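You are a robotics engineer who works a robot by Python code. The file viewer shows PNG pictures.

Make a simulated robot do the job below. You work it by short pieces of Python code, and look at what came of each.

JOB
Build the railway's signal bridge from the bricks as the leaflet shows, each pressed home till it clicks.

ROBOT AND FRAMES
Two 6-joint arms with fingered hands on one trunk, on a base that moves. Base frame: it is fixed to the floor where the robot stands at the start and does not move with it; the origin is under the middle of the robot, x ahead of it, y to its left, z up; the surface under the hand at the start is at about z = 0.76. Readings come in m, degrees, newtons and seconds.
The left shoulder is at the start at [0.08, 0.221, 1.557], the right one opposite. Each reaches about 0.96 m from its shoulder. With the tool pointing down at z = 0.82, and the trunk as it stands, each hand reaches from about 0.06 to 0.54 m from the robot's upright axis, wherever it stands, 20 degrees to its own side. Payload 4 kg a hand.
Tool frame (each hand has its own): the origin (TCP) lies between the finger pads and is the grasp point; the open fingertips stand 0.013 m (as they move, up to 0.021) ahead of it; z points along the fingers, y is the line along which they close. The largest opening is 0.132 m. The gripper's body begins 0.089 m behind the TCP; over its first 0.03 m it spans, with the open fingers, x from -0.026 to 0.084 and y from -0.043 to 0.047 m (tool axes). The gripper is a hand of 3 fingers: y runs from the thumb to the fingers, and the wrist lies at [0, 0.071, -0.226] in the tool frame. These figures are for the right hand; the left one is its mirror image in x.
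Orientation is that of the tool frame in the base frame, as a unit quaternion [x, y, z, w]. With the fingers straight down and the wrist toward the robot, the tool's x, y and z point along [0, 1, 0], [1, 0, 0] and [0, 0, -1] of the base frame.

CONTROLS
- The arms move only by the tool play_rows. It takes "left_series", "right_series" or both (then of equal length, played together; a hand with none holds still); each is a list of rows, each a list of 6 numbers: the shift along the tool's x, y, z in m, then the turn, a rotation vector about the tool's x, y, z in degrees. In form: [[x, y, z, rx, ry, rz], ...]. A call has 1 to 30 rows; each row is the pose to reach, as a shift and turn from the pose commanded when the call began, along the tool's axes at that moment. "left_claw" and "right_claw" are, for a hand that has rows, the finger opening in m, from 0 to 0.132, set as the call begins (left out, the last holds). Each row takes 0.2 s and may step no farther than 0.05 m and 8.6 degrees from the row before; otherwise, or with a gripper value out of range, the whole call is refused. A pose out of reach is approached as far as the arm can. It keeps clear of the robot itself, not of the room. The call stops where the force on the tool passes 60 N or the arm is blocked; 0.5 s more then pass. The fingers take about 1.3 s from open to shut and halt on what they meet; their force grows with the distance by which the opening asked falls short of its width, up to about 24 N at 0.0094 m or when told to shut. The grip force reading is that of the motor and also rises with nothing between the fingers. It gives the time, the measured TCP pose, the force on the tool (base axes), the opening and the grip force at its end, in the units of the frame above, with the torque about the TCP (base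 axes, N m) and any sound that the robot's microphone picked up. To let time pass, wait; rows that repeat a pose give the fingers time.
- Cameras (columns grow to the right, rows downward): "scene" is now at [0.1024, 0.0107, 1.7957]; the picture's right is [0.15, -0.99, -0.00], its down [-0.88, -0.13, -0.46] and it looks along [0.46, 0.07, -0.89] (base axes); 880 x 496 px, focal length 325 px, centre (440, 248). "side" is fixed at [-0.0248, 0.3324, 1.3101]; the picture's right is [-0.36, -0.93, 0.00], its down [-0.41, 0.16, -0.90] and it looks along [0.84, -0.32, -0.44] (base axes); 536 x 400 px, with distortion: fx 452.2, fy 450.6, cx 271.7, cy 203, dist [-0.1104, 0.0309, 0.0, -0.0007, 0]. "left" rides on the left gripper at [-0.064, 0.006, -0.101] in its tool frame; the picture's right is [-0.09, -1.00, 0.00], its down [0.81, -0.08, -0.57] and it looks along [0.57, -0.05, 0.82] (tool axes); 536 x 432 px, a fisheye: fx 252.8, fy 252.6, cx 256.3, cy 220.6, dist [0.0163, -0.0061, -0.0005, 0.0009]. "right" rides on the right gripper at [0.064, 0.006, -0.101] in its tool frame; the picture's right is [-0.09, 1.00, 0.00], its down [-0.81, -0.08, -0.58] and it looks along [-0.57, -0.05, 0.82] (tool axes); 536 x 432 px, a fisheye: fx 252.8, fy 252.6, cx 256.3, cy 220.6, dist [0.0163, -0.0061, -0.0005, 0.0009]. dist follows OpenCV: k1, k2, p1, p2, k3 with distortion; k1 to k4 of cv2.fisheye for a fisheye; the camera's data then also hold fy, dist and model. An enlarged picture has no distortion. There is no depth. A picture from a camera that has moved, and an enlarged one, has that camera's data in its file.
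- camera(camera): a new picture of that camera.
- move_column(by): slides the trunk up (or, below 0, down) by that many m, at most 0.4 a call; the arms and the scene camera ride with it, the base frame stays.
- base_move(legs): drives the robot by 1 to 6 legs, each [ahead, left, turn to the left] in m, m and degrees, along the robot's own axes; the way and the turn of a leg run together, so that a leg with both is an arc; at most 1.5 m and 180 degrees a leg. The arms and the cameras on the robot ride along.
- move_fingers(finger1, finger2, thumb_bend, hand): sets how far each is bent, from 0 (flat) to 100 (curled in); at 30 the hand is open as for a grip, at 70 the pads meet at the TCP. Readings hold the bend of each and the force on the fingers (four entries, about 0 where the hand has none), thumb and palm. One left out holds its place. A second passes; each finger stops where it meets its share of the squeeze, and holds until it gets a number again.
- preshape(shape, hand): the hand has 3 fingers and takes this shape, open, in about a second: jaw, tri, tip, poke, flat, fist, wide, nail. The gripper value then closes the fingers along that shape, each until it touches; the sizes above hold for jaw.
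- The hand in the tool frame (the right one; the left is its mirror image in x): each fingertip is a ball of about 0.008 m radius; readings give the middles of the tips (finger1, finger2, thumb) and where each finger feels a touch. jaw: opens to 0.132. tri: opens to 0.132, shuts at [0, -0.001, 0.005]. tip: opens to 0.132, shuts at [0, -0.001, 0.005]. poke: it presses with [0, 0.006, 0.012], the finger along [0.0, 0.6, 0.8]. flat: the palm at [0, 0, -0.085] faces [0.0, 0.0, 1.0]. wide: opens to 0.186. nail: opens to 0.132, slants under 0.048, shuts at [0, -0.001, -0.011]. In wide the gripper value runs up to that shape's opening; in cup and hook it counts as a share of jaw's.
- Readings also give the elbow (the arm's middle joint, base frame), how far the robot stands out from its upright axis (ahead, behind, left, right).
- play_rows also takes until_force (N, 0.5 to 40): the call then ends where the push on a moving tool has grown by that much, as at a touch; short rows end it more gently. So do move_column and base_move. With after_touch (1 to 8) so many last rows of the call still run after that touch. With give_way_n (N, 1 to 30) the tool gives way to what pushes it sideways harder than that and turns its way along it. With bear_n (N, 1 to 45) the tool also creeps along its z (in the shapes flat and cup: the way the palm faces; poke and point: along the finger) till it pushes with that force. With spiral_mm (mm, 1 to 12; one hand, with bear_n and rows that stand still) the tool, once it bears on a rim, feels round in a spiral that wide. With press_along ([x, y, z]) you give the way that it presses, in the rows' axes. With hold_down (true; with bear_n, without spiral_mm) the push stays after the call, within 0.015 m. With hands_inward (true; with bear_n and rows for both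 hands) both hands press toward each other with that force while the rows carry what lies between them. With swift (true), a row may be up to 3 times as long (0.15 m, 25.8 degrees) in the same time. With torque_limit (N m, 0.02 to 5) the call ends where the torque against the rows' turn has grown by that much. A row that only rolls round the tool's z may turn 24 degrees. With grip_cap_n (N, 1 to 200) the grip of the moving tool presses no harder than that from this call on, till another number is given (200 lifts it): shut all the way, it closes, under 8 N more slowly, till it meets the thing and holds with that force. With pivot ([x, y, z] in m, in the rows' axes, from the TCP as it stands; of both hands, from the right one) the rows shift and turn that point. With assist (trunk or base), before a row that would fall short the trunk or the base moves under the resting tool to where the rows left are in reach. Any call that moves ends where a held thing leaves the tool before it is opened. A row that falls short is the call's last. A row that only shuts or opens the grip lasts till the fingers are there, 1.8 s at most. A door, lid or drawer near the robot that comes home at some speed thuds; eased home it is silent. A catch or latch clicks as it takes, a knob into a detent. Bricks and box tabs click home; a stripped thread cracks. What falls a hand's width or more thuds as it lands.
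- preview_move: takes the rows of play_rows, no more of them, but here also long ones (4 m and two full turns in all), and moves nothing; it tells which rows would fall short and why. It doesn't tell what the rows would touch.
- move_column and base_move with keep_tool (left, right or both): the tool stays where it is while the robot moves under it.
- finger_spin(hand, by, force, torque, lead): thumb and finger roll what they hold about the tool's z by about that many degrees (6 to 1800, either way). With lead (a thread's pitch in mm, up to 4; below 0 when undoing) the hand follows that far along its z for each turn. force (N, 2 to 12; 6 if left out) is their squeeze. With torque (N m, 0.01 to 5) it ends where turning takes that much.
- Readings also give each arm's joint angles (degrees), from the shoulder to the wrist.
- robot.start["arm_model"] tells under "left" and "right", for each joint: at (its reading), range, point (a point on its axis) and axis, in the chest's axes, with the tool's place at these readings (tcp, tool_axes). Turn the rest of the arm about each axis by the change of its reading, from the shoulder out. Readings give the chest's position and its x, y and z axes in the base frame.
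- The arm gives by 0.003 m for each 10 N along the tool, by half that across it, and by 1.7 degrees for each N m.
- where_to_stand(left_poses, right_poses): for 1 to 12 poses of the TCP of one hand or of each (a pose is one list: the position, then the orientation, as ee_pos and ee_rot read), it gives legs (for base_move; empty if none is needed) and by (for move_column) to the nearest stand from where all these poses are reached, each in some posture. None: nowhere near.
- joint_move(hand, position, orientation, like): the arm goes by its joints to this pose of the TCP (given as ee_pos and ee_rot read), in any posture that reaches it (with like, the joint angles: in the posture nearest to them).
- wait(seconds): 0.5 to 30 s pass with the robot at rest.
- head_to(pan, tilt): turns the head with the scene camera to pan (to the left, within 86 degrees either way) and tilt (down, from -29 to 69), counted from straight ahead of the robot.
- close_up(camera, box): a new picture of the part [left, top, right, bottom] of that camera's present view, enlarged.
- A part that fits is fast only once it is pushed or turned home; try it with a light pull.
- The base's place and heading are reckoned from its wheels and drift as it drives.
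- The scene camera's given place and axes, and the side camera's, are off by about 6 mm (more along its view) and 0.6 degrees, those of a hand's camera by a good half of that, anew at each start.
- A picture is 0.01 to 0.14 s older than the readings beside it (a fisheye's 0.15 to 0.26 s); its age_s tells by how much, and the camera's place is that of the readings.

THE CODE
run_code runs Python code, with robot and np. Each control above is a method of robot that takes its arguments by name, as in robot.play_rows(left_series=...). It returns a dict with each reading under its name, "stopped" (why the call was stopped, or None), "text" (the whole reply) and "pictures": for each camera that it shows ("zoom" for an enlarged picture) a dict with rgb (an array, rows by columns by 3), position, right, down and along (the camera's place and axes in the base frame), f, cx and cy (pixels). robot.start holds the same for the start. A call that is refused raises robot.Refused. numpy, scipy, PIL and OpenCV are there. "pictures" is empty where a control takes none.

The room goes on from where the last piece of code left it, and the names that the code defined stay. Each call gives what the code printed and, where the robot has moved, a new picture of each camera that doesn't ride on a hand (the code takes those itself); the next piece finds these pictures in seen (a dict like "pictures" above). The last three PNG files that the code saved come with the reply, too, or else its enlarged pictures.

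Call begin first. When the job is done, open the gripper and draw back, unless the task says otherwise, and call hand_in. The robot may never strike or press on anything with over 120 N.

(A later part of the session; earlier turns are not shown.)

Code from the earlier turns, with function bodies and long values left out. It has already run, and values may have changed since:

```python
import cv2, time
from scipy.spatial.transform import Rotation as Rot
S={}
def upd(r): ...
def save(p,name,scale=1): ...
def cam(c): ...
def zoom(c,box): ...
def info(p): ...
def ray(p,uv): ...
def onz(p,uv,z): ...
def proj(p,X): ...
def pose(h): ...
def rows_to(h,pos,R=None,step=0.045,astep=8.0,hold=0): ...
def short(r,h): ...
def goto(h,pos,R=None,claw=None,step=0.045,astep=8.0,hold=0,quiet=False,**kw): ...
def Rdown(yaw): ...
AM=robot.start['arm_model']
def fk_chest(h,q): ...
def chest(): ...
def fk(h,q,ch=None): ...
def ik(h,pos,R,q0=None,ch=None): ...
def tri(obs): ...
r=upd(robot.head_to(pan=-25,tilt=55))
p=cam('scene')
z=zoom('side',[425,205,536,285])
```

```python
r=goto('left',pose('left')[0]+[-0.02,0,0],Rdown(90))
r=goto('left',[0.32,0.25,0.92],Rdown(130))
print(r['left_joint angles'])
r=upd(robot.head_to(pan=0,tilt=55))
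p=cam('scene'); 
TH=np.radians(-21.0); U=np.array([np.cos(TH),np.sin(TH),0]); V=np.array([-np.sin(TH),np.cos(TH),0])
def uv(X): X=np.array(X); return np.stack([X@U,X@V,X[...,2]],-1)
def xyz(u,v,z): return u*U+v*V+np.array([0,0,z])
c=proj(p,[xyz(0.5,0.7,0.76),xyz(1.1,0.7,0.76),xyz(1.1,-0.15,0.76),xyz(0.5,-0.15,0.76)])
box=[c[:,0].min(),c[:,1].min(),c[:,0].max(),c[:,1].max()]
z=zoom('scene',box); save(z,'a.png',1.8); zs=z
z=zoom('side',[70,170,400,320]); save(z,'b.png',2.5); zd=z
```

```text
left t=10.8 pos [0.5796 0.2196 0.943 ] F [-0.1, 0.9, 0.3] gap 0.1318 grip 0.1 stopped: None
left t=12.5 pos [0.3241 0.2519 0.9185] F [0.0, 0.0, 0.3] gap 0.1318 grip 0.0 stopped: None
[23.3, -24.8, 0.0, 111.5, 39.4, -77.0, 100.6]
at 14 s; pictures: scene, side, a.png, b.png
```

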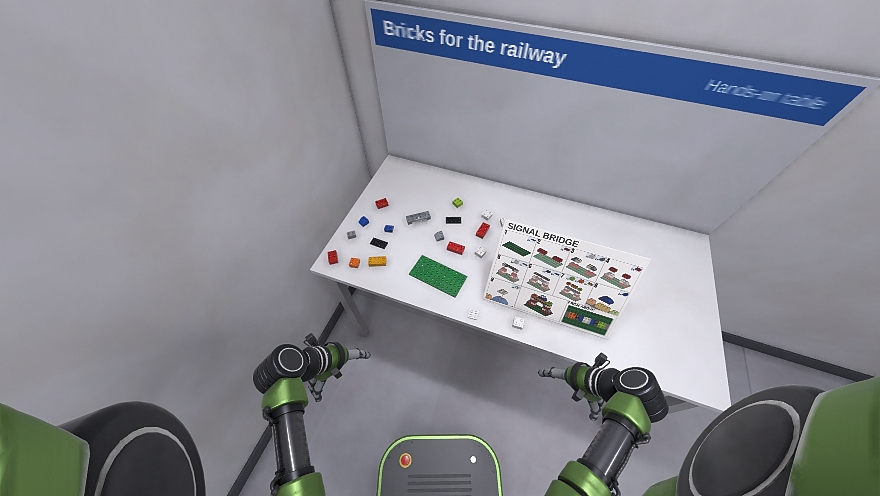

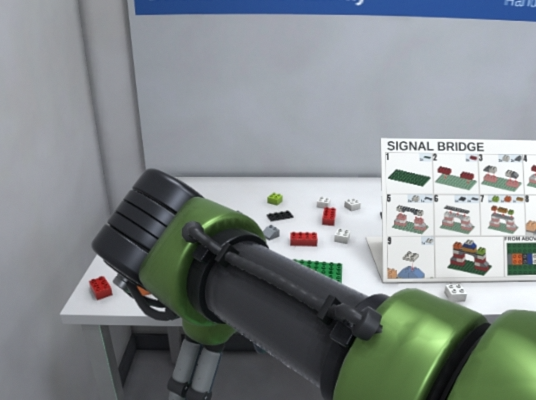

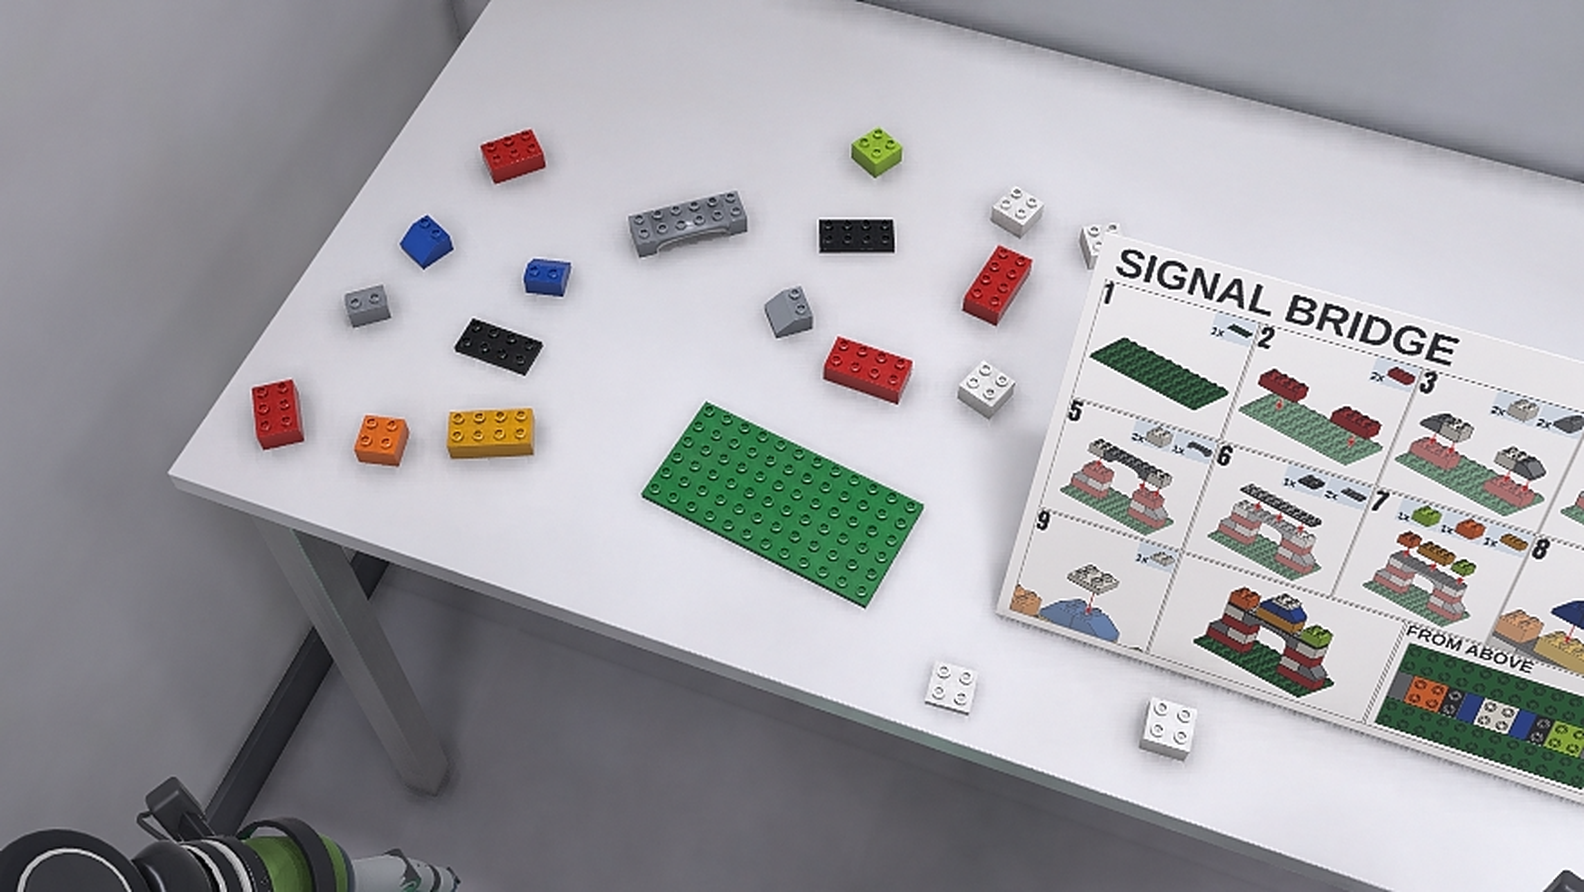

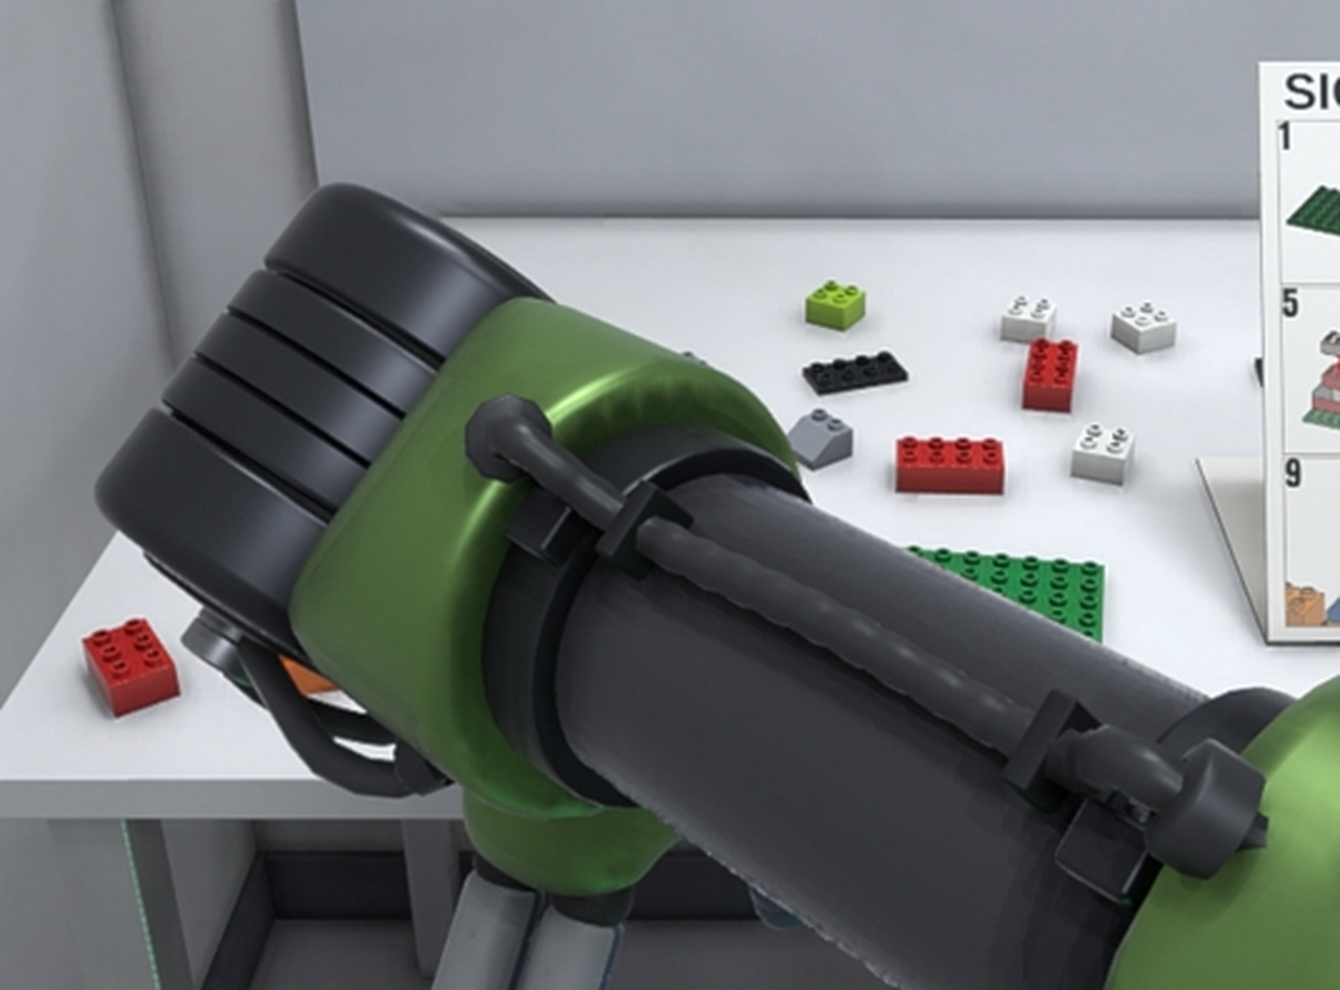

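```python
B0={'r3a':((512,148),.779),'r3b':((274,404),.779),'orange':((381,434),.779),'yellow':((490,425),.779),'k4a':((499,345),.766),'k4b':((857,234),.766),
'gsa':((367,302),.775),'gsb':((788,310),.775),'bsa':((427,238),.775),'bsb':((548,273),.775),'arch':((687,215),.779),'lime':((877,146),.779),
'w1':((1017,205),.779),'w2':((1106,240),.779),'w3':((987,382),.779),'w4':((1170,722),.779),'r4a':((868,363),.779),'r4b':((998,278),.779),'wp':((951,686),.766),'plate':((783,502),.766)}
P0={}
for k,(px,zz) in B0.items():
    P0[k]=onz(zs,np.array(px)/1.8,zz); print(k,P0[k],uv(P0[k]))
print('black 2x2 left tip',uv(onz(zd,np.array([1257,368])/2.5,0.763)))
print('leaflet foot back-left',uv(onz(zd,np.array([1197,459])/2.5,0.763)),'front-left',uv(onz(zd,np.array([1267,642])/2.5,0.76)))
for n,px,zz in [('leg foot',(425,790),0),('skirt1',(235,835),0),('skirt2',(385,585),0),('table corner',(170,472),.76),('table edge',(1400,880),.76)]:
    print(n,uv(onz(zs,np.array(px)/1.8,zz)))
p=seen['scene']
for px in [(440,435),(390,440),(490,440)]: print(onz(p,px,0.25),onz(p,px,0.3))
print(S['stands out'])
```

```text
r3a [1.0619 0.2492 0.779 ] [0.902  0.6132 0.779 ]
r3b [0.7883 0.409  0.779 ] [0.5894 0.6644 0.779 ]
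orange [0.7603 0.3203 0.779 ] [0.595  0.5715 0.779 ]
yellow [0.7686 0.2363 0.779 ] [0.6329 0.4961 0.779 ]
k4a [0.8552 0.2406 0.766 ] [0.7121 0.531  0.766 ]
k4b [ 0.9734 -0.0561  0.766 ] [0.9289 0.2965 0.766 ]
gsa [0.8926 0.3528 0.775 ] [0.7069 0.6492 0.775 ]
gsb [0.8844 0.0034 0.775 ] [0.8244 0.3201 0.775 ]
bsa [0.9614 0.3122 0.775 ] [0.7857 0.636  0.775 ]
bsb [0.9233 0.2053 0.775 ] [0.7884 0.5226 0.775 ]
arch [0.9838 0.0905 0.779 ] [0.886  0.4371 0.779 ]
lime [ 1.0643 -0.0756  0.779 ] [1.0207 0.3108 0.779 ]
w1 [ 0.9952 -0.1946  0.779 ] [0.9988 0.175  0.779 ]
w2 [ 0.956  -0.2671  0.779 ] [0.9882 0.0932 0.779 ]
w3 [ 0.8095 -0.1554  0.779 ] [0.8114 0.145  0.779 ]
w4 [ 0.524  -0.2618  0.779 ] [ 0.583  -0.0566  0.779 ]
r4a [ 0.828  -0.0611  0.779 ] [0.7949 0.2397 0.779 ]
r4b [ 0.9149 -0.1721  0.779 ] [0.9158 0.1672 0.779 ]
wp [ 0.5562 -0.1131  0.766 ] [0.5598 0.0938 0.766 ]
plate [0.7069 0.0069 0.766 ] [0.6574 0.2598 0.766 ]
black 2x2 left tip [0.9178 0.0145 0.763 ]
leaflet foot back-left [0.7978 0.0767 0.763 ] front-left [0.6165 0.0742 0.76  ]
leg foot [0.5497 0.6779 0.    ]
skirt1 [ 0.4224  0.8589 -0.    ]
skirt2 [0.7708 0.857  0.    ]
table corner [0.5142 0.7176 0.76  ]
table edge [ 0.538  -0.2264  0.76  ]
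[ 0.2415 -0.      0.25  ] [ 0.2371 -0.      0.3   ]
[0.2235 0.2065 0.25  ] [0.2197 0.1999 0.3   ]
[ 0.2236 -0.2065  0.25  ] [ 0.2198 -0.1999  0.3   ]
[0.395, 0.29, 0.372, 0.449]
at 14 s; pictures: none, as the robot has not moved
```

```python
a=onz(zs,np.array([642,494])/1.8,0.766); b=onz(zs,np.array([864,604])/1.8,0.766); d=a-b; print('plate yaw',np.degrees(np.arctan2(d[1],d[0]))-90,np.linalg.norm(d))
def ikbest(h,pos,R,ch=None,seeds=None):
    out=[]
    for j6 in (-130,0,130):
        q,e=ik(h,pos,R,[0,10,0,70,0,-70,j6],ch)
        if e<0.001 and not any(np.abs(q-o).max()<2 for o in out): out.append(q)
    return out
t0=time.time()
for dz in (0,-0.1):
  ch=(np.array([0,0,1.557+dz]),np.eye(3))
  for (x,y) in [(0.38,0),(0.45,0),(0.45,-0.1)]:
    for yaw in (-6,174):
        for zz in (0.775,0.95):
            print(dz,x,y,yaw,zz,[np.round(q).astype(int).tolist() for q in ikbest('right',np.array([x,y,zz]),Rdown(yaw),ch)])
print(time.time()-t0)
```

```text
plate yaw -29.012114593089855 0.1924280459602297
0 0.38 0 -6 0.775 [[-30, 20, 0, 36, 22, -91, 29]]
0 0.38 0 -6 0.95 []
0 0.38 0 174 0.775 [[-44, -1, 0, 65, -44, -46, -103]]
0 0.38 0 174 0.95 [[-44, -8, 0, 104, -32, -70, -126]]
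0 0.45 0 -6 0.775 []
0 0.45 0 -6 0.95 []
0 0.45 0 174 0.775 [[-37, 9, 0, 53, -43, -39, -108]]
0 0.45 0 174 0.95 [[-37, 0, 0, 95, -28, -67, -132]]
0 0.45 -0.1 -6 0.775 [[-14, 34, 0, 12, 13, -84, 15]]
0 0.45 -0.1 -6 0.95 []
0 0.45 -0.1 174 0.775 [[-23, 0, 0, 64, -35, -33, -127]]
0 0.45 -0.1 174 0.95 [[-23, -8, 0, 103, -21, -61, -147]]
-0.1 0.38 0 -6 0.775 [[-30, 10, 0, 71, 24, -113, 39]]
-0.1 0.38 0 -6 0.95 []
-0.1 0.38 0 174 0.775 [[-44, -7, 0, 90, -35, -60, -118]]
-0.1 0.38 0 174 0.95 [[-44, -6, 0, 119, -30, -85, -134]]
-0.1 0.45 0 -6 0.775 [[-26, 21, 0, 54, 21, -110, 33]]
-0.1 0.45 0 -6 0.95 []
-0.1 0.45 0 174 0.775 [[-37, 1, 0, 81, -32, -55, -125]]
-0.1 0.45 0 174 0.95 [[-37, 2, 0, 110, -26, -81, -140]]
-0.1 0.45 -0.1 -6 0.775 []
-0.1 0.45 -0.1 -6 0.95 []
-0.1 0.45 -0.1 174 0.775 [[-23, -7, 0, 89, -24, -49, -141]]
-0.1 0.45 -0.1 174 0.95 [[-23, -6, 0, 118, -19, -77, -153]]
4.929553031921387
at 14 s; pictures: none, as the robot has not moved
```

```python
for tgt,yaw in [([0.16,-0.30,0.92],-170),([0.18,-0.25,0.92],-150)]:
    print(ikbest('right',np.array(tgt),Rdown(yaw)))
    print(robot.preview_move(right_series=rows_to('right',tgt,Rdown(yaw)))['text'])
```

```text
[array([ 81.5205, -43.8995,   0.    , 120.8131,  40.4173, -80.9526,  80.3898])]
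right hand would fall short: row 1, 2, 3, 4, 5 (row 1: the arm would meet the robot's body; short by 0.014 m and 4.0 degrees; another posture of the arm reaches the last pose; with assist the robot looks for a place from which the rows are in reach)
right fingertips at the last pose, as now bent (base frame): [[0.091, -0.324, 0.918], [0.087, -0.3, 0.918], [0.236, -0.286, 0.919]]
[array([ 56.7295, -46.2141,   0.    , 121.399 ,  41.1027, -76.6544,  82.8675])]
right hand would fall short: row 1, 2, 3 (row 1: the arm would meet the robot's body; short by 0.032 m and 5.0 degrees; no clear posture reaches the last pose from here; it does with the base 0.071 m ahead and 0.071 to the left; it does with the tool turned by [7.0, -13.0, 0.0] degrees about the base axes; with assist the robot looks for a place from which the rows are in reach)
right fingertips at the last pose, as now bent (base frame): [[0.124, -0.296, 0.918], [0.112, -0.275, 0.918], [0.247, -0.212, 0.919]]
at 14 s; pictures: scene, side
```

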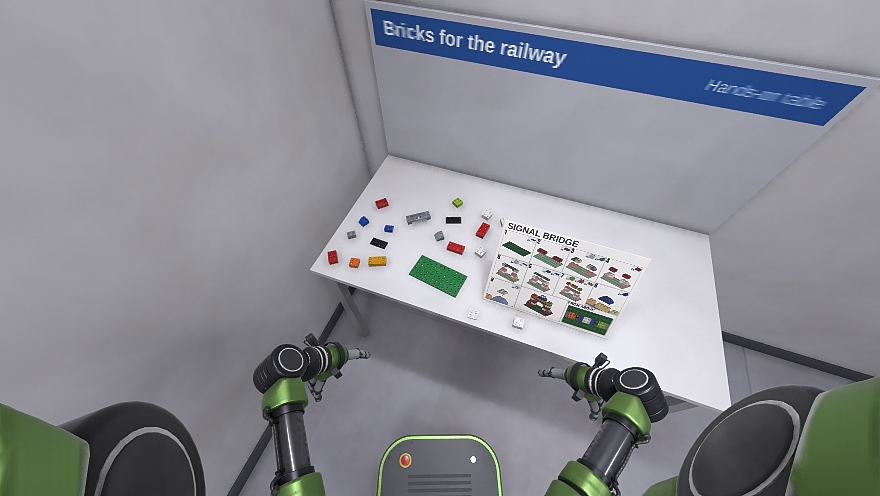

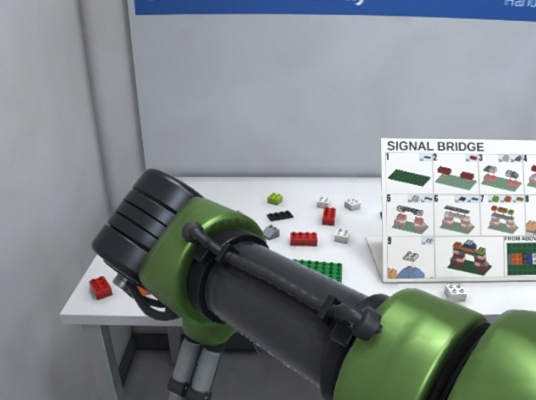

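```python
tgt=[0.10,-0.56,0.95]
t=robot.preview_move(right_series=rows_to('right',tgt,Rdown(-180+5)))['text']; print(t)
if 'fall short' not in t:
    r=goto('right',tgt,Rdown(-175)); print(r['right_joint angles'],r['right_elbow'],r['stands out'])
```

```text
every row is in reach
right fingertips at the last pose, as now bent (base frame): [[0.029, -0.577, 0.947], [0.027, -0.553, 0.947], [0.176, -0.553, 0.948]]
right t=16.2 pos [ 0.1029 -0.5613  0.9542] F [0.2, -0.1, 0.6] gap 0.1319 grip 0.0 stopped: None
[98.1, -5.3, 0.0, 101.7, 40.2, -103.1, 84.1] [0.0799, -0.2218, 1.1823] [0.395, 0.29, 0.371, 0.65]
at 16 s; pictures: scene, side
```

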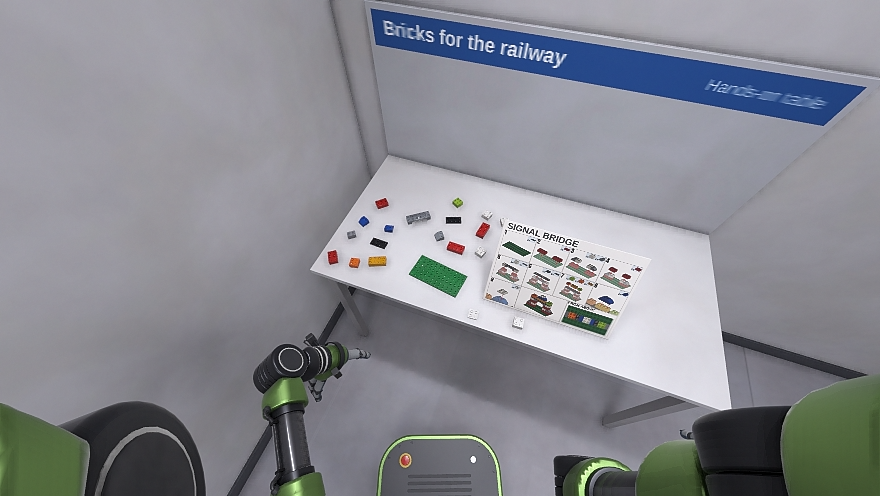

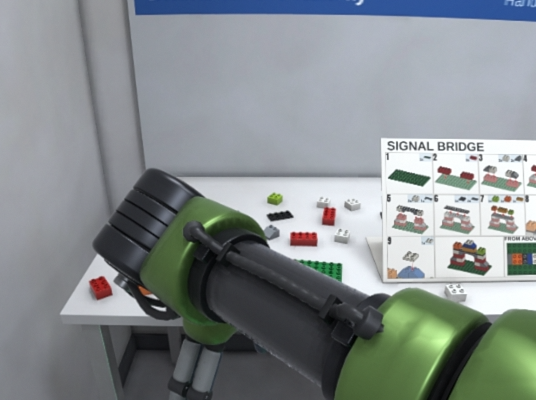

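```python
r=upd(robot.base_move(legs=[[0,0,-21],[0.0,0.22,0],[0.27,0,0]])); print(r['text'])
r=upd(robot.head_to(pan=0,tilt=66))
```

```text
time_s: 21.1
left_ee_pos: [0.7244, 0.2283, 0.9174]
left_ee_rot: [-0.167, 0.986, 0.0, 0.001]
left_ft_force: [0.5, 0.3, 0.1]
left_wrist_torque: [-0.02, 0.01, -0.01]
left_finger_gap: 0.1318
left_gripper_force: 0.0
left_shape: jaw
left_bend: [30.0, 30.0, 30.0]
left_finger forces: [0.0, 0.0, 0.0, 0.0, 0.0, 0.0]
left_fingertips: [[-0.0122, 0.0742, 0.0044], [0.0116, 0.0737, 0.0052], [-0.0005, -0.0745, 0.0044]]
left_joint angles: [23.2, -25.0, 0.0, 111.7, 39.3, -76.8, 100.5]
left_elbow: [0.362, 0.2789, 1.2]
right_ee_pos: [0.2348, -0.4545, 0.9538]
right_ee_rot: [-0.605, 0.796, 0.001, 0.002]
right_ft_force: [0.3, 0.2, -0.2]
right_wrist_torque: [-0.03, -0.01, -0.03]
right_finger_gap: 0.1319
right_gripper_force: 0.0
right_shape: jaw
right_bend: [30.0, 30.0, 30.0]
right_finger forces: [0.0, 0.1, 0.0, 0.0, 0.0, 0.0]
right_fingertips: [[0.0119, 0.0739, 0.0056], [-0.0124, 0.0742, 0.0046], [-0.0001, -0.075, 0.0049]]
right_joint angles: [98.0, -5.2, 0.0, 101.6, 40.2, -103.2, 84.4]
right_elbow: [0.3275, -0.132, 1.1791]
trunk travel left (down, up): [-0.81, 0.03]
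robot x, y, heading: [0.3325, 0.1103, -20.4]
stands out: [0.396, 0.29, 0.371, 0.65]
chest position: [0.3356, 0.1048, 1.5572]
chest axes: [[0.9373, -0.3484, -0.0017], [0.3484, 0.9373, 0.0006], [0.0014, -0.0011, 1.0]]
head pan, tilt: [0.0, 55.1]
at 22 s; pictures: scene, side
```

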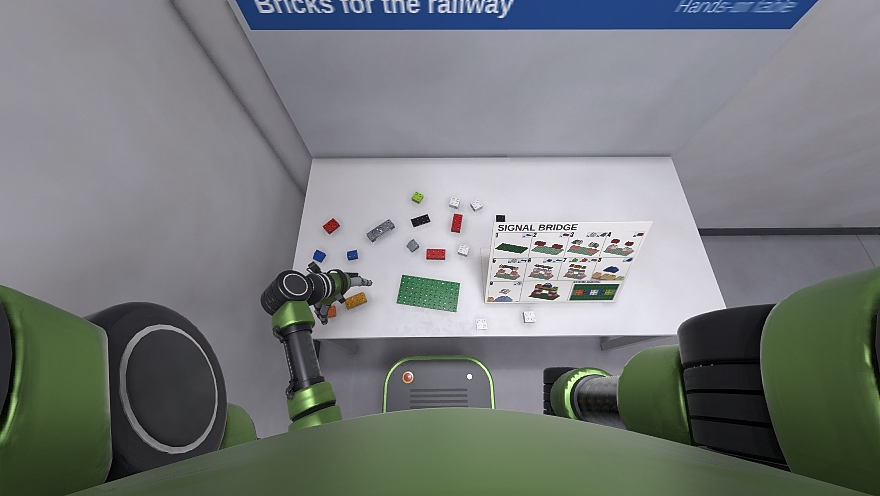

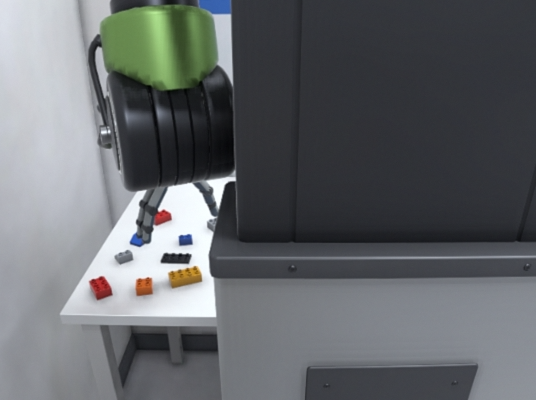

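```python
H='left'
r=goto(H,[0.707,0.007,0.88],Rdown(151)); print(r['left_joint angles'],r['left_ee_rot'],r['left_elbow'])
p=cam('left'); save(p,'a.png',2); print(info(p))
c=proj(p,[0.707,0.007,0.766])[0]; print(c)
z=zoom('left',[c[0]-130,c[1]-130,c[0]+130,c[1]+130]); save(z,'b.png',2); print(info(z),z['rgb'].shape)
```

```text
left t=23.7 pos [0.7126 0.0871 0.8954] F [0.1, -0.1, 0.1] gap 0.1318 grip 0.0 stopped: None
[-19.3, -21.7, 0.0, 105.6, 4.5, -44.1, 172.9] [-0.386, 0.922, 0.0, 0.001] [0.4056, 0.3518, 1.196]
{'position': array([0.7547, 0.1378, 0.9973]), 'right': array([ 0.774 , -0.6331,  0.0005]), 'down': array([-0.5188, -0.6338,  0.5737]), 'along': array([-0.3629, -0.4443, -0.8191]), 'f': 252.8, 'cx': 256.3, 'cy': 220.6, 'fy': 252.6, 'dist': array([ 0.0163, -0.0061, -0.0005,  0.0009]), 'model': 'fisheye', 'age_s': 0.185}
[299.46   197.0002]
{'position': array([0.7547, 0.1378, 0.9973]), 'right': array([ 0.774 , -0.6331,  0.0005]), 'down': array([-0.5188, -0.6338,  0.5737]), 'along': array([-0.3629, -0.4443, -0.8191]), 'f': 387.2, 'cx': 163.0, 'cy': 328.2, 'age_s': 0.185} (536, 536, 3)
at 24 s; pictures: scene, side, a.png, b.png
```

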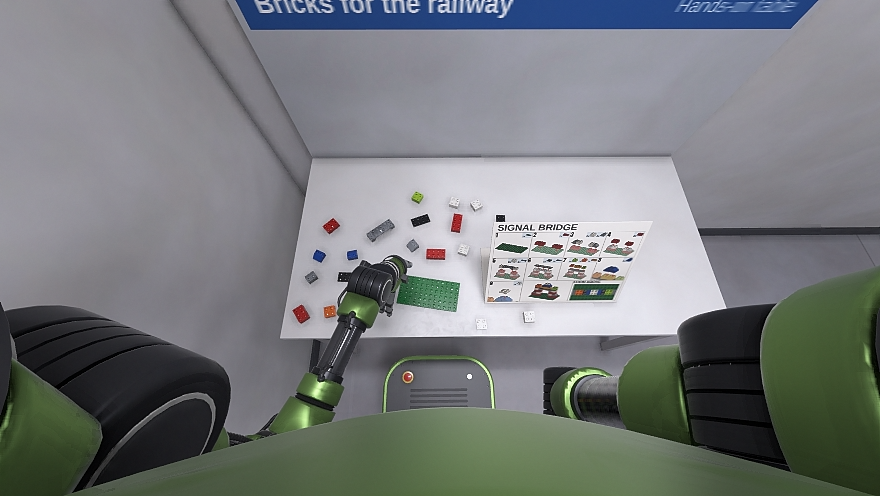

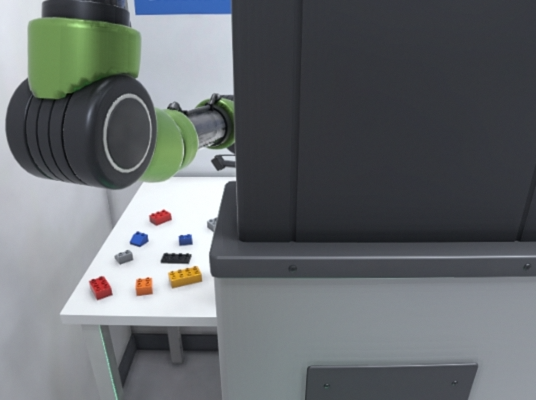

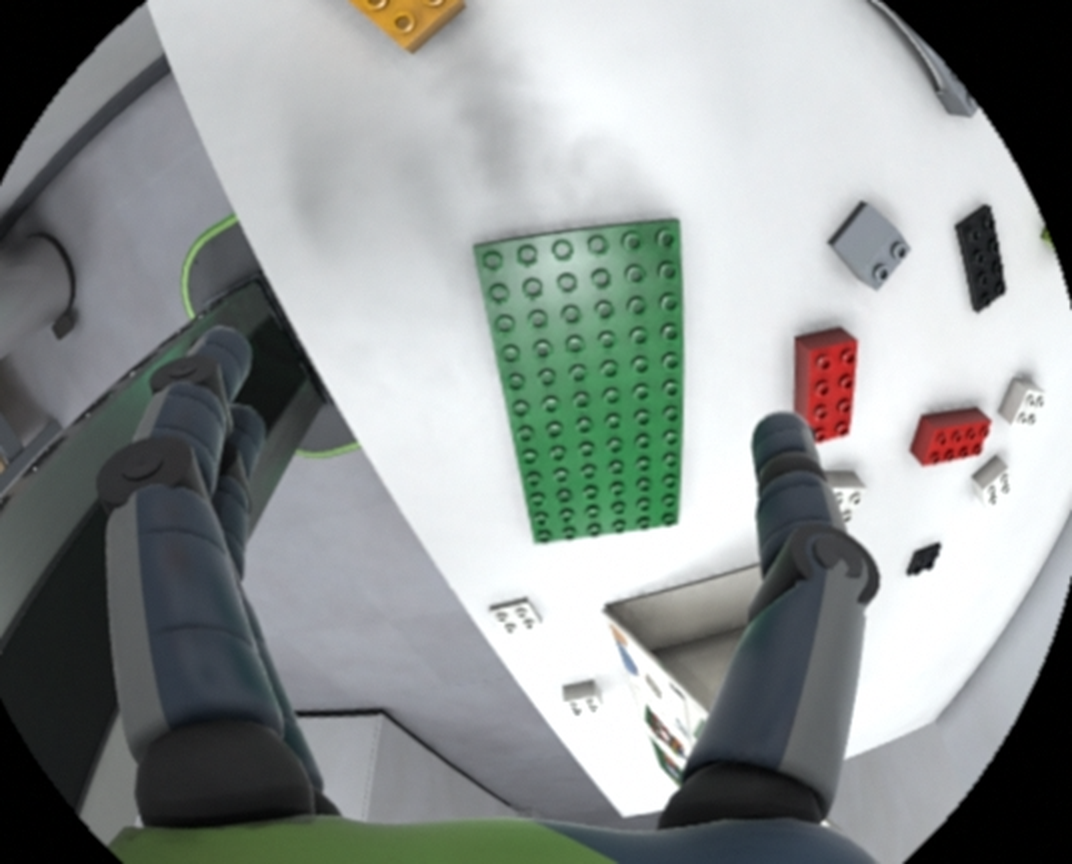

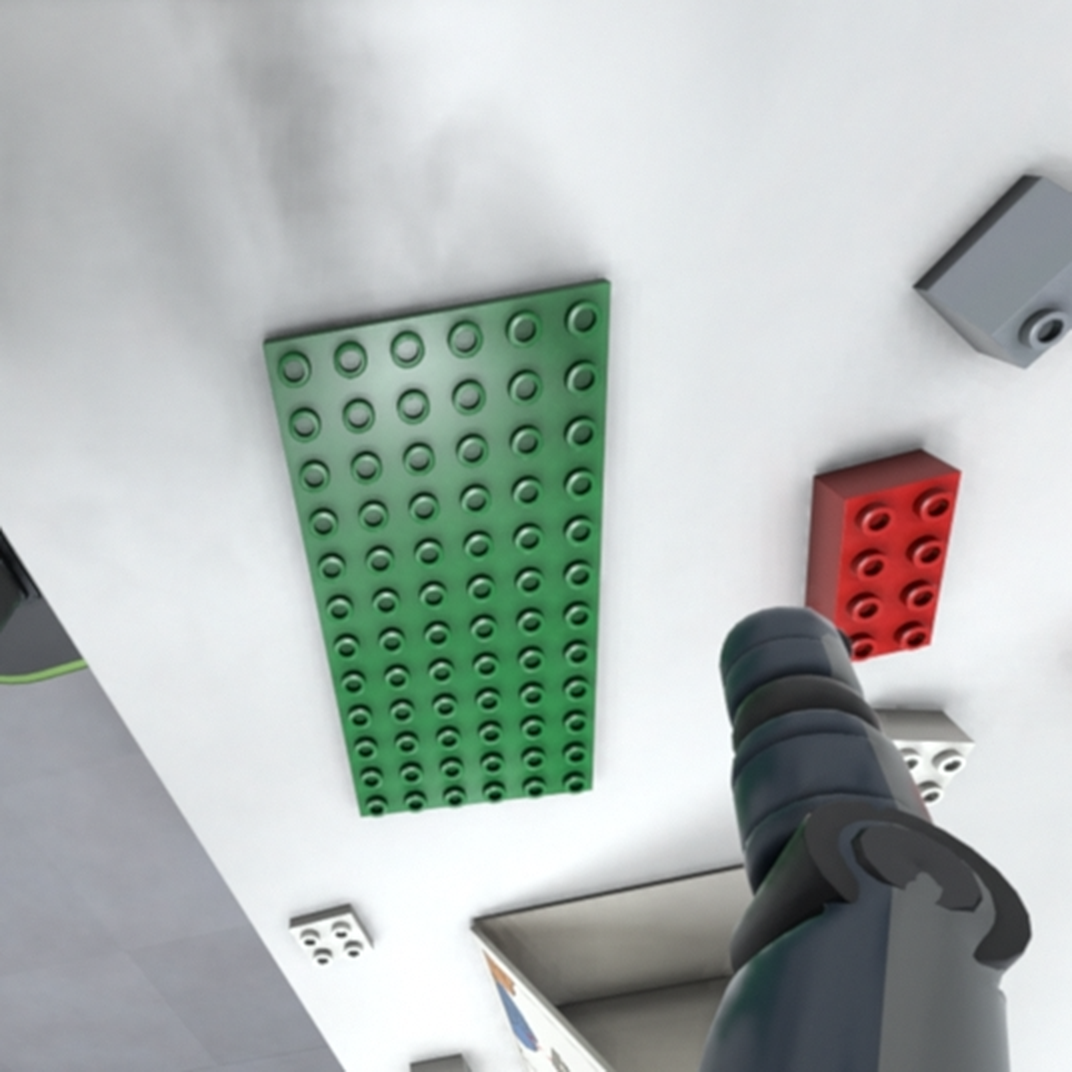

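```python
def rodr(a,t):
    K=np.array([[0,-a[2],a[1]],[a[2],0,-a[0]],[-a[1],a[0],0]]); return np.eye(3)+np.sin(t)*K+(1-np.cos(t))*K@K
AX={h:np.array([np.array(a)/max(np.linalg.norm(a),1e-9) for a in AM[h]['axis']]) for h in AM}
PT={h:np.array(AM[h]['point']) for h in AM}
TA={h:Rot.from_matrix(np.array(AM[h]['tool_axes']).T).as_matrix() for h in AM}
def chest():
    C=np.array(S['chest axes'],float).T
    # rows are the axes?  pick the reading that matches the heading
    hd=np.radians(S['robot x, y, heading'][2]); f=np.array([np.cos(hd),np.sin(hd),0])
    if C[:,0]@f<C[0]@f: C=C.T
    return np.array(S['chest position'],float), Rot.from_matrix(C).as_matrix()
def fkj(h,q,ch):
    c,C=ch; R=C.copy(); t=c.copy(); P=np.zeros((7,3)); A=np.zeros((7,3)); at=AM[h]['at']
    for i in range(7):
        p=PT[h][i]; P[i]=R@p+t; A[i]=R@AX[h][i]
        if i==2: continue
        Ri=rodr(AX[h][i],np.radians(q[i]-at[i])); t=R@(p-Ri@p)+t; R=R@Ri
    return R@np.array(AM[h]['tcp'])+t, R@TA[h], P, A
def fk(h,q,ch=None):
    p,R,P,A=fkj(h,q,ch or chest()); return p,Rot.from_matrix(R),P
LO=np.array([-105,-64,0,6,-160,-112,-169.]); HI=np.array([105,122,0,145,160,-8,169.])
def ik(h,pos,R,q0=None,ch=None,wo=0.2,it=60):
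    ch=ch or chest(); q=np.clip(np.array(q0 if q0 is not None else S[h+'_joint angles'],float),LO,HI); Rm=R.as_matrix()
    for _ in range(it):
        p,Rq,P,A=fkj(h,q,ch)
        e=np.r_[pos-p,wo*cv2.Rodrigues(Rm@Rq.T)[0].ravel()]
        if np.linalg.norm(e)<2e-5: break
        J=np.r_[np.cross(A,p-P).T,wo*A.T]; J[:,2]=0
        for k in range(3):
            dq=np.degrees(J.T@np.linalg.solve(J@J.T+1e-5*np.eye(6),e))
            blk=((q<=LO+1e-6)&(dq<-1e-9))|((q>=HI-1e-6)&(dq>1e-9))
            if not blk.any(): break
            J[:,blk]=0
        m=np.abs(dq).max()
        if m>20: dq*=20/m
        q=np.clip(q+dq,LO,HI)
        if m<0.002: break
    return q,np.linalg.norm(e)
def ikbest(h,pos,R,ch=None):
    out=[]
    for j6 in (-130,0,130):
        q,e=ik(h,np.array(pos,float),R,[0,10,0,70,0,-70,j6],ch)
        if e<0.001 and not any(np.abs(q-o).max()<2 for o in out): out.append(q)
    return out
print(fk('left',S['left_joint angles'])[0],pose('left')[0], fk('right',S['right_joint angles'])[0],pose('right')[0])
sc=seen['scene']
for n,px,zz in [('bl',(485,303),.76),('br',(617,303),.76),('tl',(494,221),1.02),('tr',(653,221),1.02),('k2',(500.5,218),.766),('plate',(429,293),.766),('corner',(280,338),.76),('back',(313,157),.76)]: print(n,uv(onz(sc,px,zz)))
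print(tri([(sc,(494,221)),(robot.start['pictures']['side'],(382,138))]))
for yaw in (151,):
  for x in (-0.08,0,0.08):
    for zz in (0.775,0.95):
        print(x,zz,[np.round(q).astype(int).tolist() for q in ikbest('left',np.array([0.707+0.485*x,0.007+0.875*x,zz]),Rdown(yaw))])
```

```text
[0.7102 0.0878 0.8966] [0.7126 0.0871 0.8954] [ 0.2297 -0.4529  0.9552] [ 0.2355 -0.4528  0.9544]
bl [0.6315 0.0772 0.76  ]
br [ 0.6361 -0.3494  0.76  ]
tl [0.79   0.0784 1.02  ]
tr [ 0.7946 -0.3508  1.02  ]
k2 [0.9427 0.008  0.766 ]
plate [0.6611 0.2588 0.766 ]
corner [0.5142 0.7167 0.76  ]
back [1.2152 0.7339 0.76  ]
(array([ 0.7645, -0.217 ,  1.0151]), [0.006242343446144879, 0.006242343446144712])
-0.08 0.775 [[-48, 2, 0, 62, -41, -38, -114]]
-0.08 0.95 [[-48, -7, 0, 102, -26, -65, -136]]
0 0.775 [[-36, -5, 0, 70, -33, -32, -130]]
0 0.95 [[-36, -13, 0, 108, -20, -60, -148]]
0.08 0.775 [[-20, -9, 0, 74, -17, -26, -156]]
0.08 0.95 [[-20, -17, 0, 111, -9, -55, -166]]
at 24 s; pictures: none, as the robot has not moved
```

```python
def yaw_of(R):
    y=R.apply([0,1,0]); return np.degrees(np.arctan2(y[1],y[0]))
def wrap(a): return (a+180)%360-180
def segpts(a,b,n): return a+(b-a)*np.linspace(0,1,n)[:,None]
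STRUCT={'h':0.772,'c':np.array([0.707,0.007]),'yaw':-29.0}
def spheres(h,q,ch=None,gap=0.07):
    p,R,P,A=fkj(h,q,ch or chest()); sx=-1 if h=='left' else 1
    L=[]
    for a,b,r,n,nm in [(P[1],P[3],0.075,8,'upper'),(P[3],P[5],0.06,10,'fore'),(P[5],p+R@[0,0,-0.12],0.055,5,'wrist')]:
        for x in segpts(a,b,n): L.append((x,r,nm))
    L.append((p+R@[0.066*sx,0.006,-0.103],0.028,'cam'))
    g=gap/2+0.008
    for s,xs in ((1,(-0.012,0.012)),(-1,(0,))):
        for x0 in xs:
            for x in segpts(np.array([x0,s*g,0.004]),np.array([x0,s*max(g,0.045),-0.045]),3): L.append((p+R@x,0.011,'finger'))
            L.append((p+R@[x0,s*0.035,-0.085],0.014,'finger'))
    return L
LF=dict(u0=0.625,u1=0.79,z1=1.02,v0=-0.355,v1=0.08)
def clear(h,q,ch=None,gap=0.07):
    L=spheres(h,q,ch,gap); X=np.array([l[0] for l in L]); r=np.array([l[1] for l in L]); W=uv(X)
    a=np.array([LF['u0'],0.76]); b=np.array([LF['u1'],LF['z1']]); Q=W[:,[0,2]]
    t=np.clip((Q-a)@(b-a)/((b-a)@(b-a)),0,1); d2=np.linalg.norm(Q-(a+t[:,None]*(b-a)),axis=1)
    dv=np.maximum(0,np.maximum(W[:,1]-LF['v1'],LF['v0']-W[:,1]))
    out={}
    d=np.hypot(d2,dv)-r; i=d.argmin(); out['leaf']=(round(float(d[i]),3),L[i][2])
    d=0.85-W[:,1]-r; i=d.argmin(); out['wall']=(round(float(d[i]),3),L[i][2])
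    d=1.19-W[:,0]-r; i=d.argmin(); out['back']=(round(float(d[i]),3),L[i][2])
    th=np.radians(STRUCT['yaw']); e1=np.array([np.cos(th),np.sin(th)]); e2=np.array([-np.sin(th),np.cos(th)]); D=X[:,:2]-STRUCT['c']
    d=np.sqrt(np.maximum(0,np.abs(D@e1)-0.016)**2+np.maximum(0,np.abs(D@e2)-0.096)**2+np.maximum(0,X[:,2]-STRUCT['h'])**2)-r
    i=d.argmin(); out['struct']=(round(float(d[i]),3),L[i][2])
    d=X[:,2]-r-0.76; i=d.argmin(); out['table']=(round(float(d[i]),3),L[i][2])
    return out
def plan(h,wps,q0=None,start=None,ch=None,step=0.04,astep=7.0):
    """wps: list of (pos, dyaw) ; dyaw = change of yaw from previous waypoint"""
    p0,Rs=start or pose(h); y0=yaw_of(Rs); q=np.array(q0 if q0 is not None else S[h+'_joint angles'],float)
    out=[]
    for pos,dy in wps:
        pos=np.array(pos,float); n=int(max(1,np.ceil(np.linalg.norm(pos-p0)/step),np.ceil(abs(dy)/astep)))
        for i in range(1,n+1):
            pp=p0+(pos-p0)*i/n; Rr=Rdown(y0+dy*i/n)
            q,e=ik(h,pp,Rr,q,ch,wo=0.04)
            if e>2e-4: pp,Rr,_=fk(h,q,ch)
            out.append((pp,Rr,q.copy(),e))
        p0=pos; y0+=dy
    return out
def report(h,pl,ch=None,gap=0.07):
    m={}
    for pp,Rr,q,e in pl:
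        for k,v in clear(h,q,ch,gap).items():
            if k not in m or v[0]<m[k][0]: m[k]=v
    tilt=max(np.degrees(np.arccos(np.clip(-Rr.apply([0,0,1])[2],-1,1))) for _,Rr,_,_ in pl)
    Q=np.array([x[2] for x in pl]); dq=np.abs(np.diff(Q,axis=0)).max() if len(Q)>1 else 0
    print('plan n=%d tilt %.0f dqmax %.0f end err %.4f q'%(len(pl),tilt,dq,pl[-1][3]),np.round(pl[-1][2]).astype(int).tolist(),m)
    return m
def notes(r):
    for l in r['text'].split('\n'):
        k=l.split(':')[0]
        if k in S and not any(w in k for w in('sound','heard')): continue
        if 'joints allow' in l: continue
        print('   >>',l)
def short(r,h):
    print(h,'t=%.1f'%r['time_s'],'pos',np.array(r[h+'_ee_pos']),'yaw %.2f'%yaw_of(Rot.from_quat(r[h+'_ee_rot'])),'F',r[h+'_ft_force'],'gap',r[h+'_finger_gap'],'grip',r[h+'_gripper_force'],'stopped:',r['stopped'])
def play(h,rows,claw=None,quiet=False,**kw):
    a={h+'_series':[list(map(float,x)) for x in rows]}
    if claw is not None: a[h+'_claw']=float(claw)
    r=robot.play_rows(**a,**kw)
    global LAST; LAST=r
    for k,v in r.items():
        if k in BASEKEYS: S[k]=v
    if not quiet or r['stopped']: short(r,h)
    notes(r); return r
BASEKEYS=set(robot.start.keys())-{'pictures','text','arm_model'}
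S={k:v for k,v in S.items() if k in BASEKEYS}
def upd(r):
    for k,v in r.items():
        if k in BASEKEYS: S[k]=v
    return r
def goto(h,pos,R=None,claw=None,step=0.045,astep=8.0,hold=0,quiet=False,**kw):
    return play(h,rows_to(h,pos,R,step,astep,hold),claw,quiet,**kw)
def run(h,pl,claw=None):
    i=0
    while i<len(pl):
        p0,Rs=pose(h); rows=[]; pp,Rp=p0,Rs
        while i<len(pl):
            pn,Rn=pl[i][0],pl[i][1]
            n=int(max(1,np.ceil(np.linalg.norm(pn-pp)/0.046),np.ceil(np.degrees((Rp.inv()*Rn).magnitude())/7.6)))
            if rows and (len(rows)+n>30 or np.degrees((Rs.inv()*Rn).magnitude())>150): break
            for k in range(1,n+1):
                pk=pp+(pn-pp)*k/n; Rk=Rp*Rot.from_rotvec((Rp.inv()*Rn).as_rotvec()*k/n)
                rows.append(np.r_[Rs.inv().apply(pk-p0),(Rs.inv()*Rk).as_rotvec(degrees=True)])
            pp,Rp=pn,Rn; i+=1
        r=play(h,rows,claw,quiet=(i<len(pl))); claw=None
        if r['stopped'] or np.linalg.norm(pose(h)[0]-pp)>0.012 or np.degrees((pose(h)[1].inv()*Rp).magnitude())>4:
            raise RuntimeError('path not followed '+str(pose(h)[0])+str(pp))
    return r
y=yaw_of(pose(H)[1]); print(y)
pl=plan(H,[(xyz(0.66,0.40,0.90),-30),(xyz(0.66,0.40,0.90),-(y-30)-170),(np.array([0.707,0.007,0.88]),-39)])
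report(H,pl,gap=0.06)
for x in pl[::4]: print(x[0],np.round(x[2]),round(x[3],4))
```

```text
135.4337025749725
plan n=51 tilt 17 dqmax 14 end err 0.0000 q [-36, -12, 0, 95, -23, -49, -143] {'leaf': (0.151, 'wrist'), 'wall': (0.308, 'upper'), 'back': (0.429, 'fore'), 'struct': (0.095, 'finger'), 'table': (0.105, 'finger')}
[0.722  0.0971 0.8963] [-14. -21.   0. 105.  15. -46. 157.] 0.0
[0.7595 0.1369 0.9   ] [  3. -16.   0. 102.  36. -67. 114.] 0.0
[0.7595 0.1369 0.9   ] [  5. -11.   0.  98.  40. -86.  90.] 0.0
[0.7595 0.1369 0.9   ] [   4.   -6.    0.   93.   37. -102.   70.] 0.0
[0.7595 0.1367 0.8997] [   1.   -4.    0.   92.   28. -112.   49.] 0.003
[0.7594 0.1367 0.8989] [  -4.   -8.    0.   96.   14. -112.   24.] 0.0097
[0.7595 0.137  0.8987] [  -8.   -9.    0.   97.   -3. -112.   -5.] 0.0116
[0.7597 0.1372 0.8991] [ -12.   -7.    0.   95.  -18. -112.  -33.] 0.0081
[0.7595 0.1369 0.9   ] [ -17.   -3.    0.   90.  -32. -112.  -55.] 0.0001
[0.7595 0.1369 0.9   ] [-20.  -7.   0.  94. -39. -98. -76.] 0.0
[0.7595 0.1369 0.9   ] [-20. -13.   0.  99. -40. -80. -97.] 0.0
[0.7595 0.1369 0.9   ] [ -17.  -17.    0.  103.  -33.  -61. -123.] 0.0
[0.7245 0.0503 0.8867] [ -30.  -14.    0.   98.  -27.  -53. -135.] 0.0
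at 24 s; pictures: none, as the robot has not moved
```

```python
run(H,pl,claw=0.06); print(S['left_joint angles'])
r=upd(robot.base_move(legs=[[0,0.06,0]])); notes(r); print(r['robot x, y, heading'], r['stopped'])
r=goto(H,[0.707,0.007,0.85],Rdown(151)); print(S['left_joint angles'])
p=cam('left'); save(p,'a.png',2); print(info(p))
c=proj(p,[0.707,0.007,0.766])[0]; print(c)
z=zoom('left',[c[0]-50,c[1]-100,c[0]+50,c[1]]); save(z,'b.png',2); print(info(z),z['rgb'].shape)
```

```text
left t=36.9 pos [0.7086 0.0051 0.8829] yaw 150.93 F [0.3, 1.0, -0.9] gap 0.0595 grip 0.0 stopped: None
[-36.3, -12.2, 0.0, 96.0, -23.1, -49.3, -142.5]
[0.3543, 0.1651, -20.3] None
left t=40.2 pos [0.7047 0.0066 0.8489] yaw 150.93 F [-0.9, 0.4, -0.1] gap 0.0595 grip 0.0 stopped: None
[-45.2, -5.4, 0.0, 83.9, -30.6, -48.7, -129.1]
{'position': array([0.7304, 0.0669, 0.952 ]), 'right': array([ 0.9152, -0.4031,  0.0025]), 'down': array([-0.331 , -0.7478,  0.5756]), 'along': array([-0.2301, -0.5276, -0.8177]), 'f': 252.8, 'cx': 256.3, 'cy': 220.6, 'fy': 252.6, 'dist': array([ 0.0163, -0.0061, -0.0005,  0.0009]), 'model': 'fisheye', 'age_s': 0.156}
[259.2519 149.5988]
{'position': array([0.7304, 0.0669, 0.952 ]), 'right': array([ 0.9152, -0.4031,  0.0025]), 'down': array([-0.331 , -0.7478,  0.5756]), 'along': array([-0.2301, -0.5276, -0.8177]), 'f': 1027.1, 'cx': 254.2, 'cy': 830.0, 'age_s': 0.156} (536, 536, 3)
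at 40 s; pictures: scene, side, a.png, b.png
```

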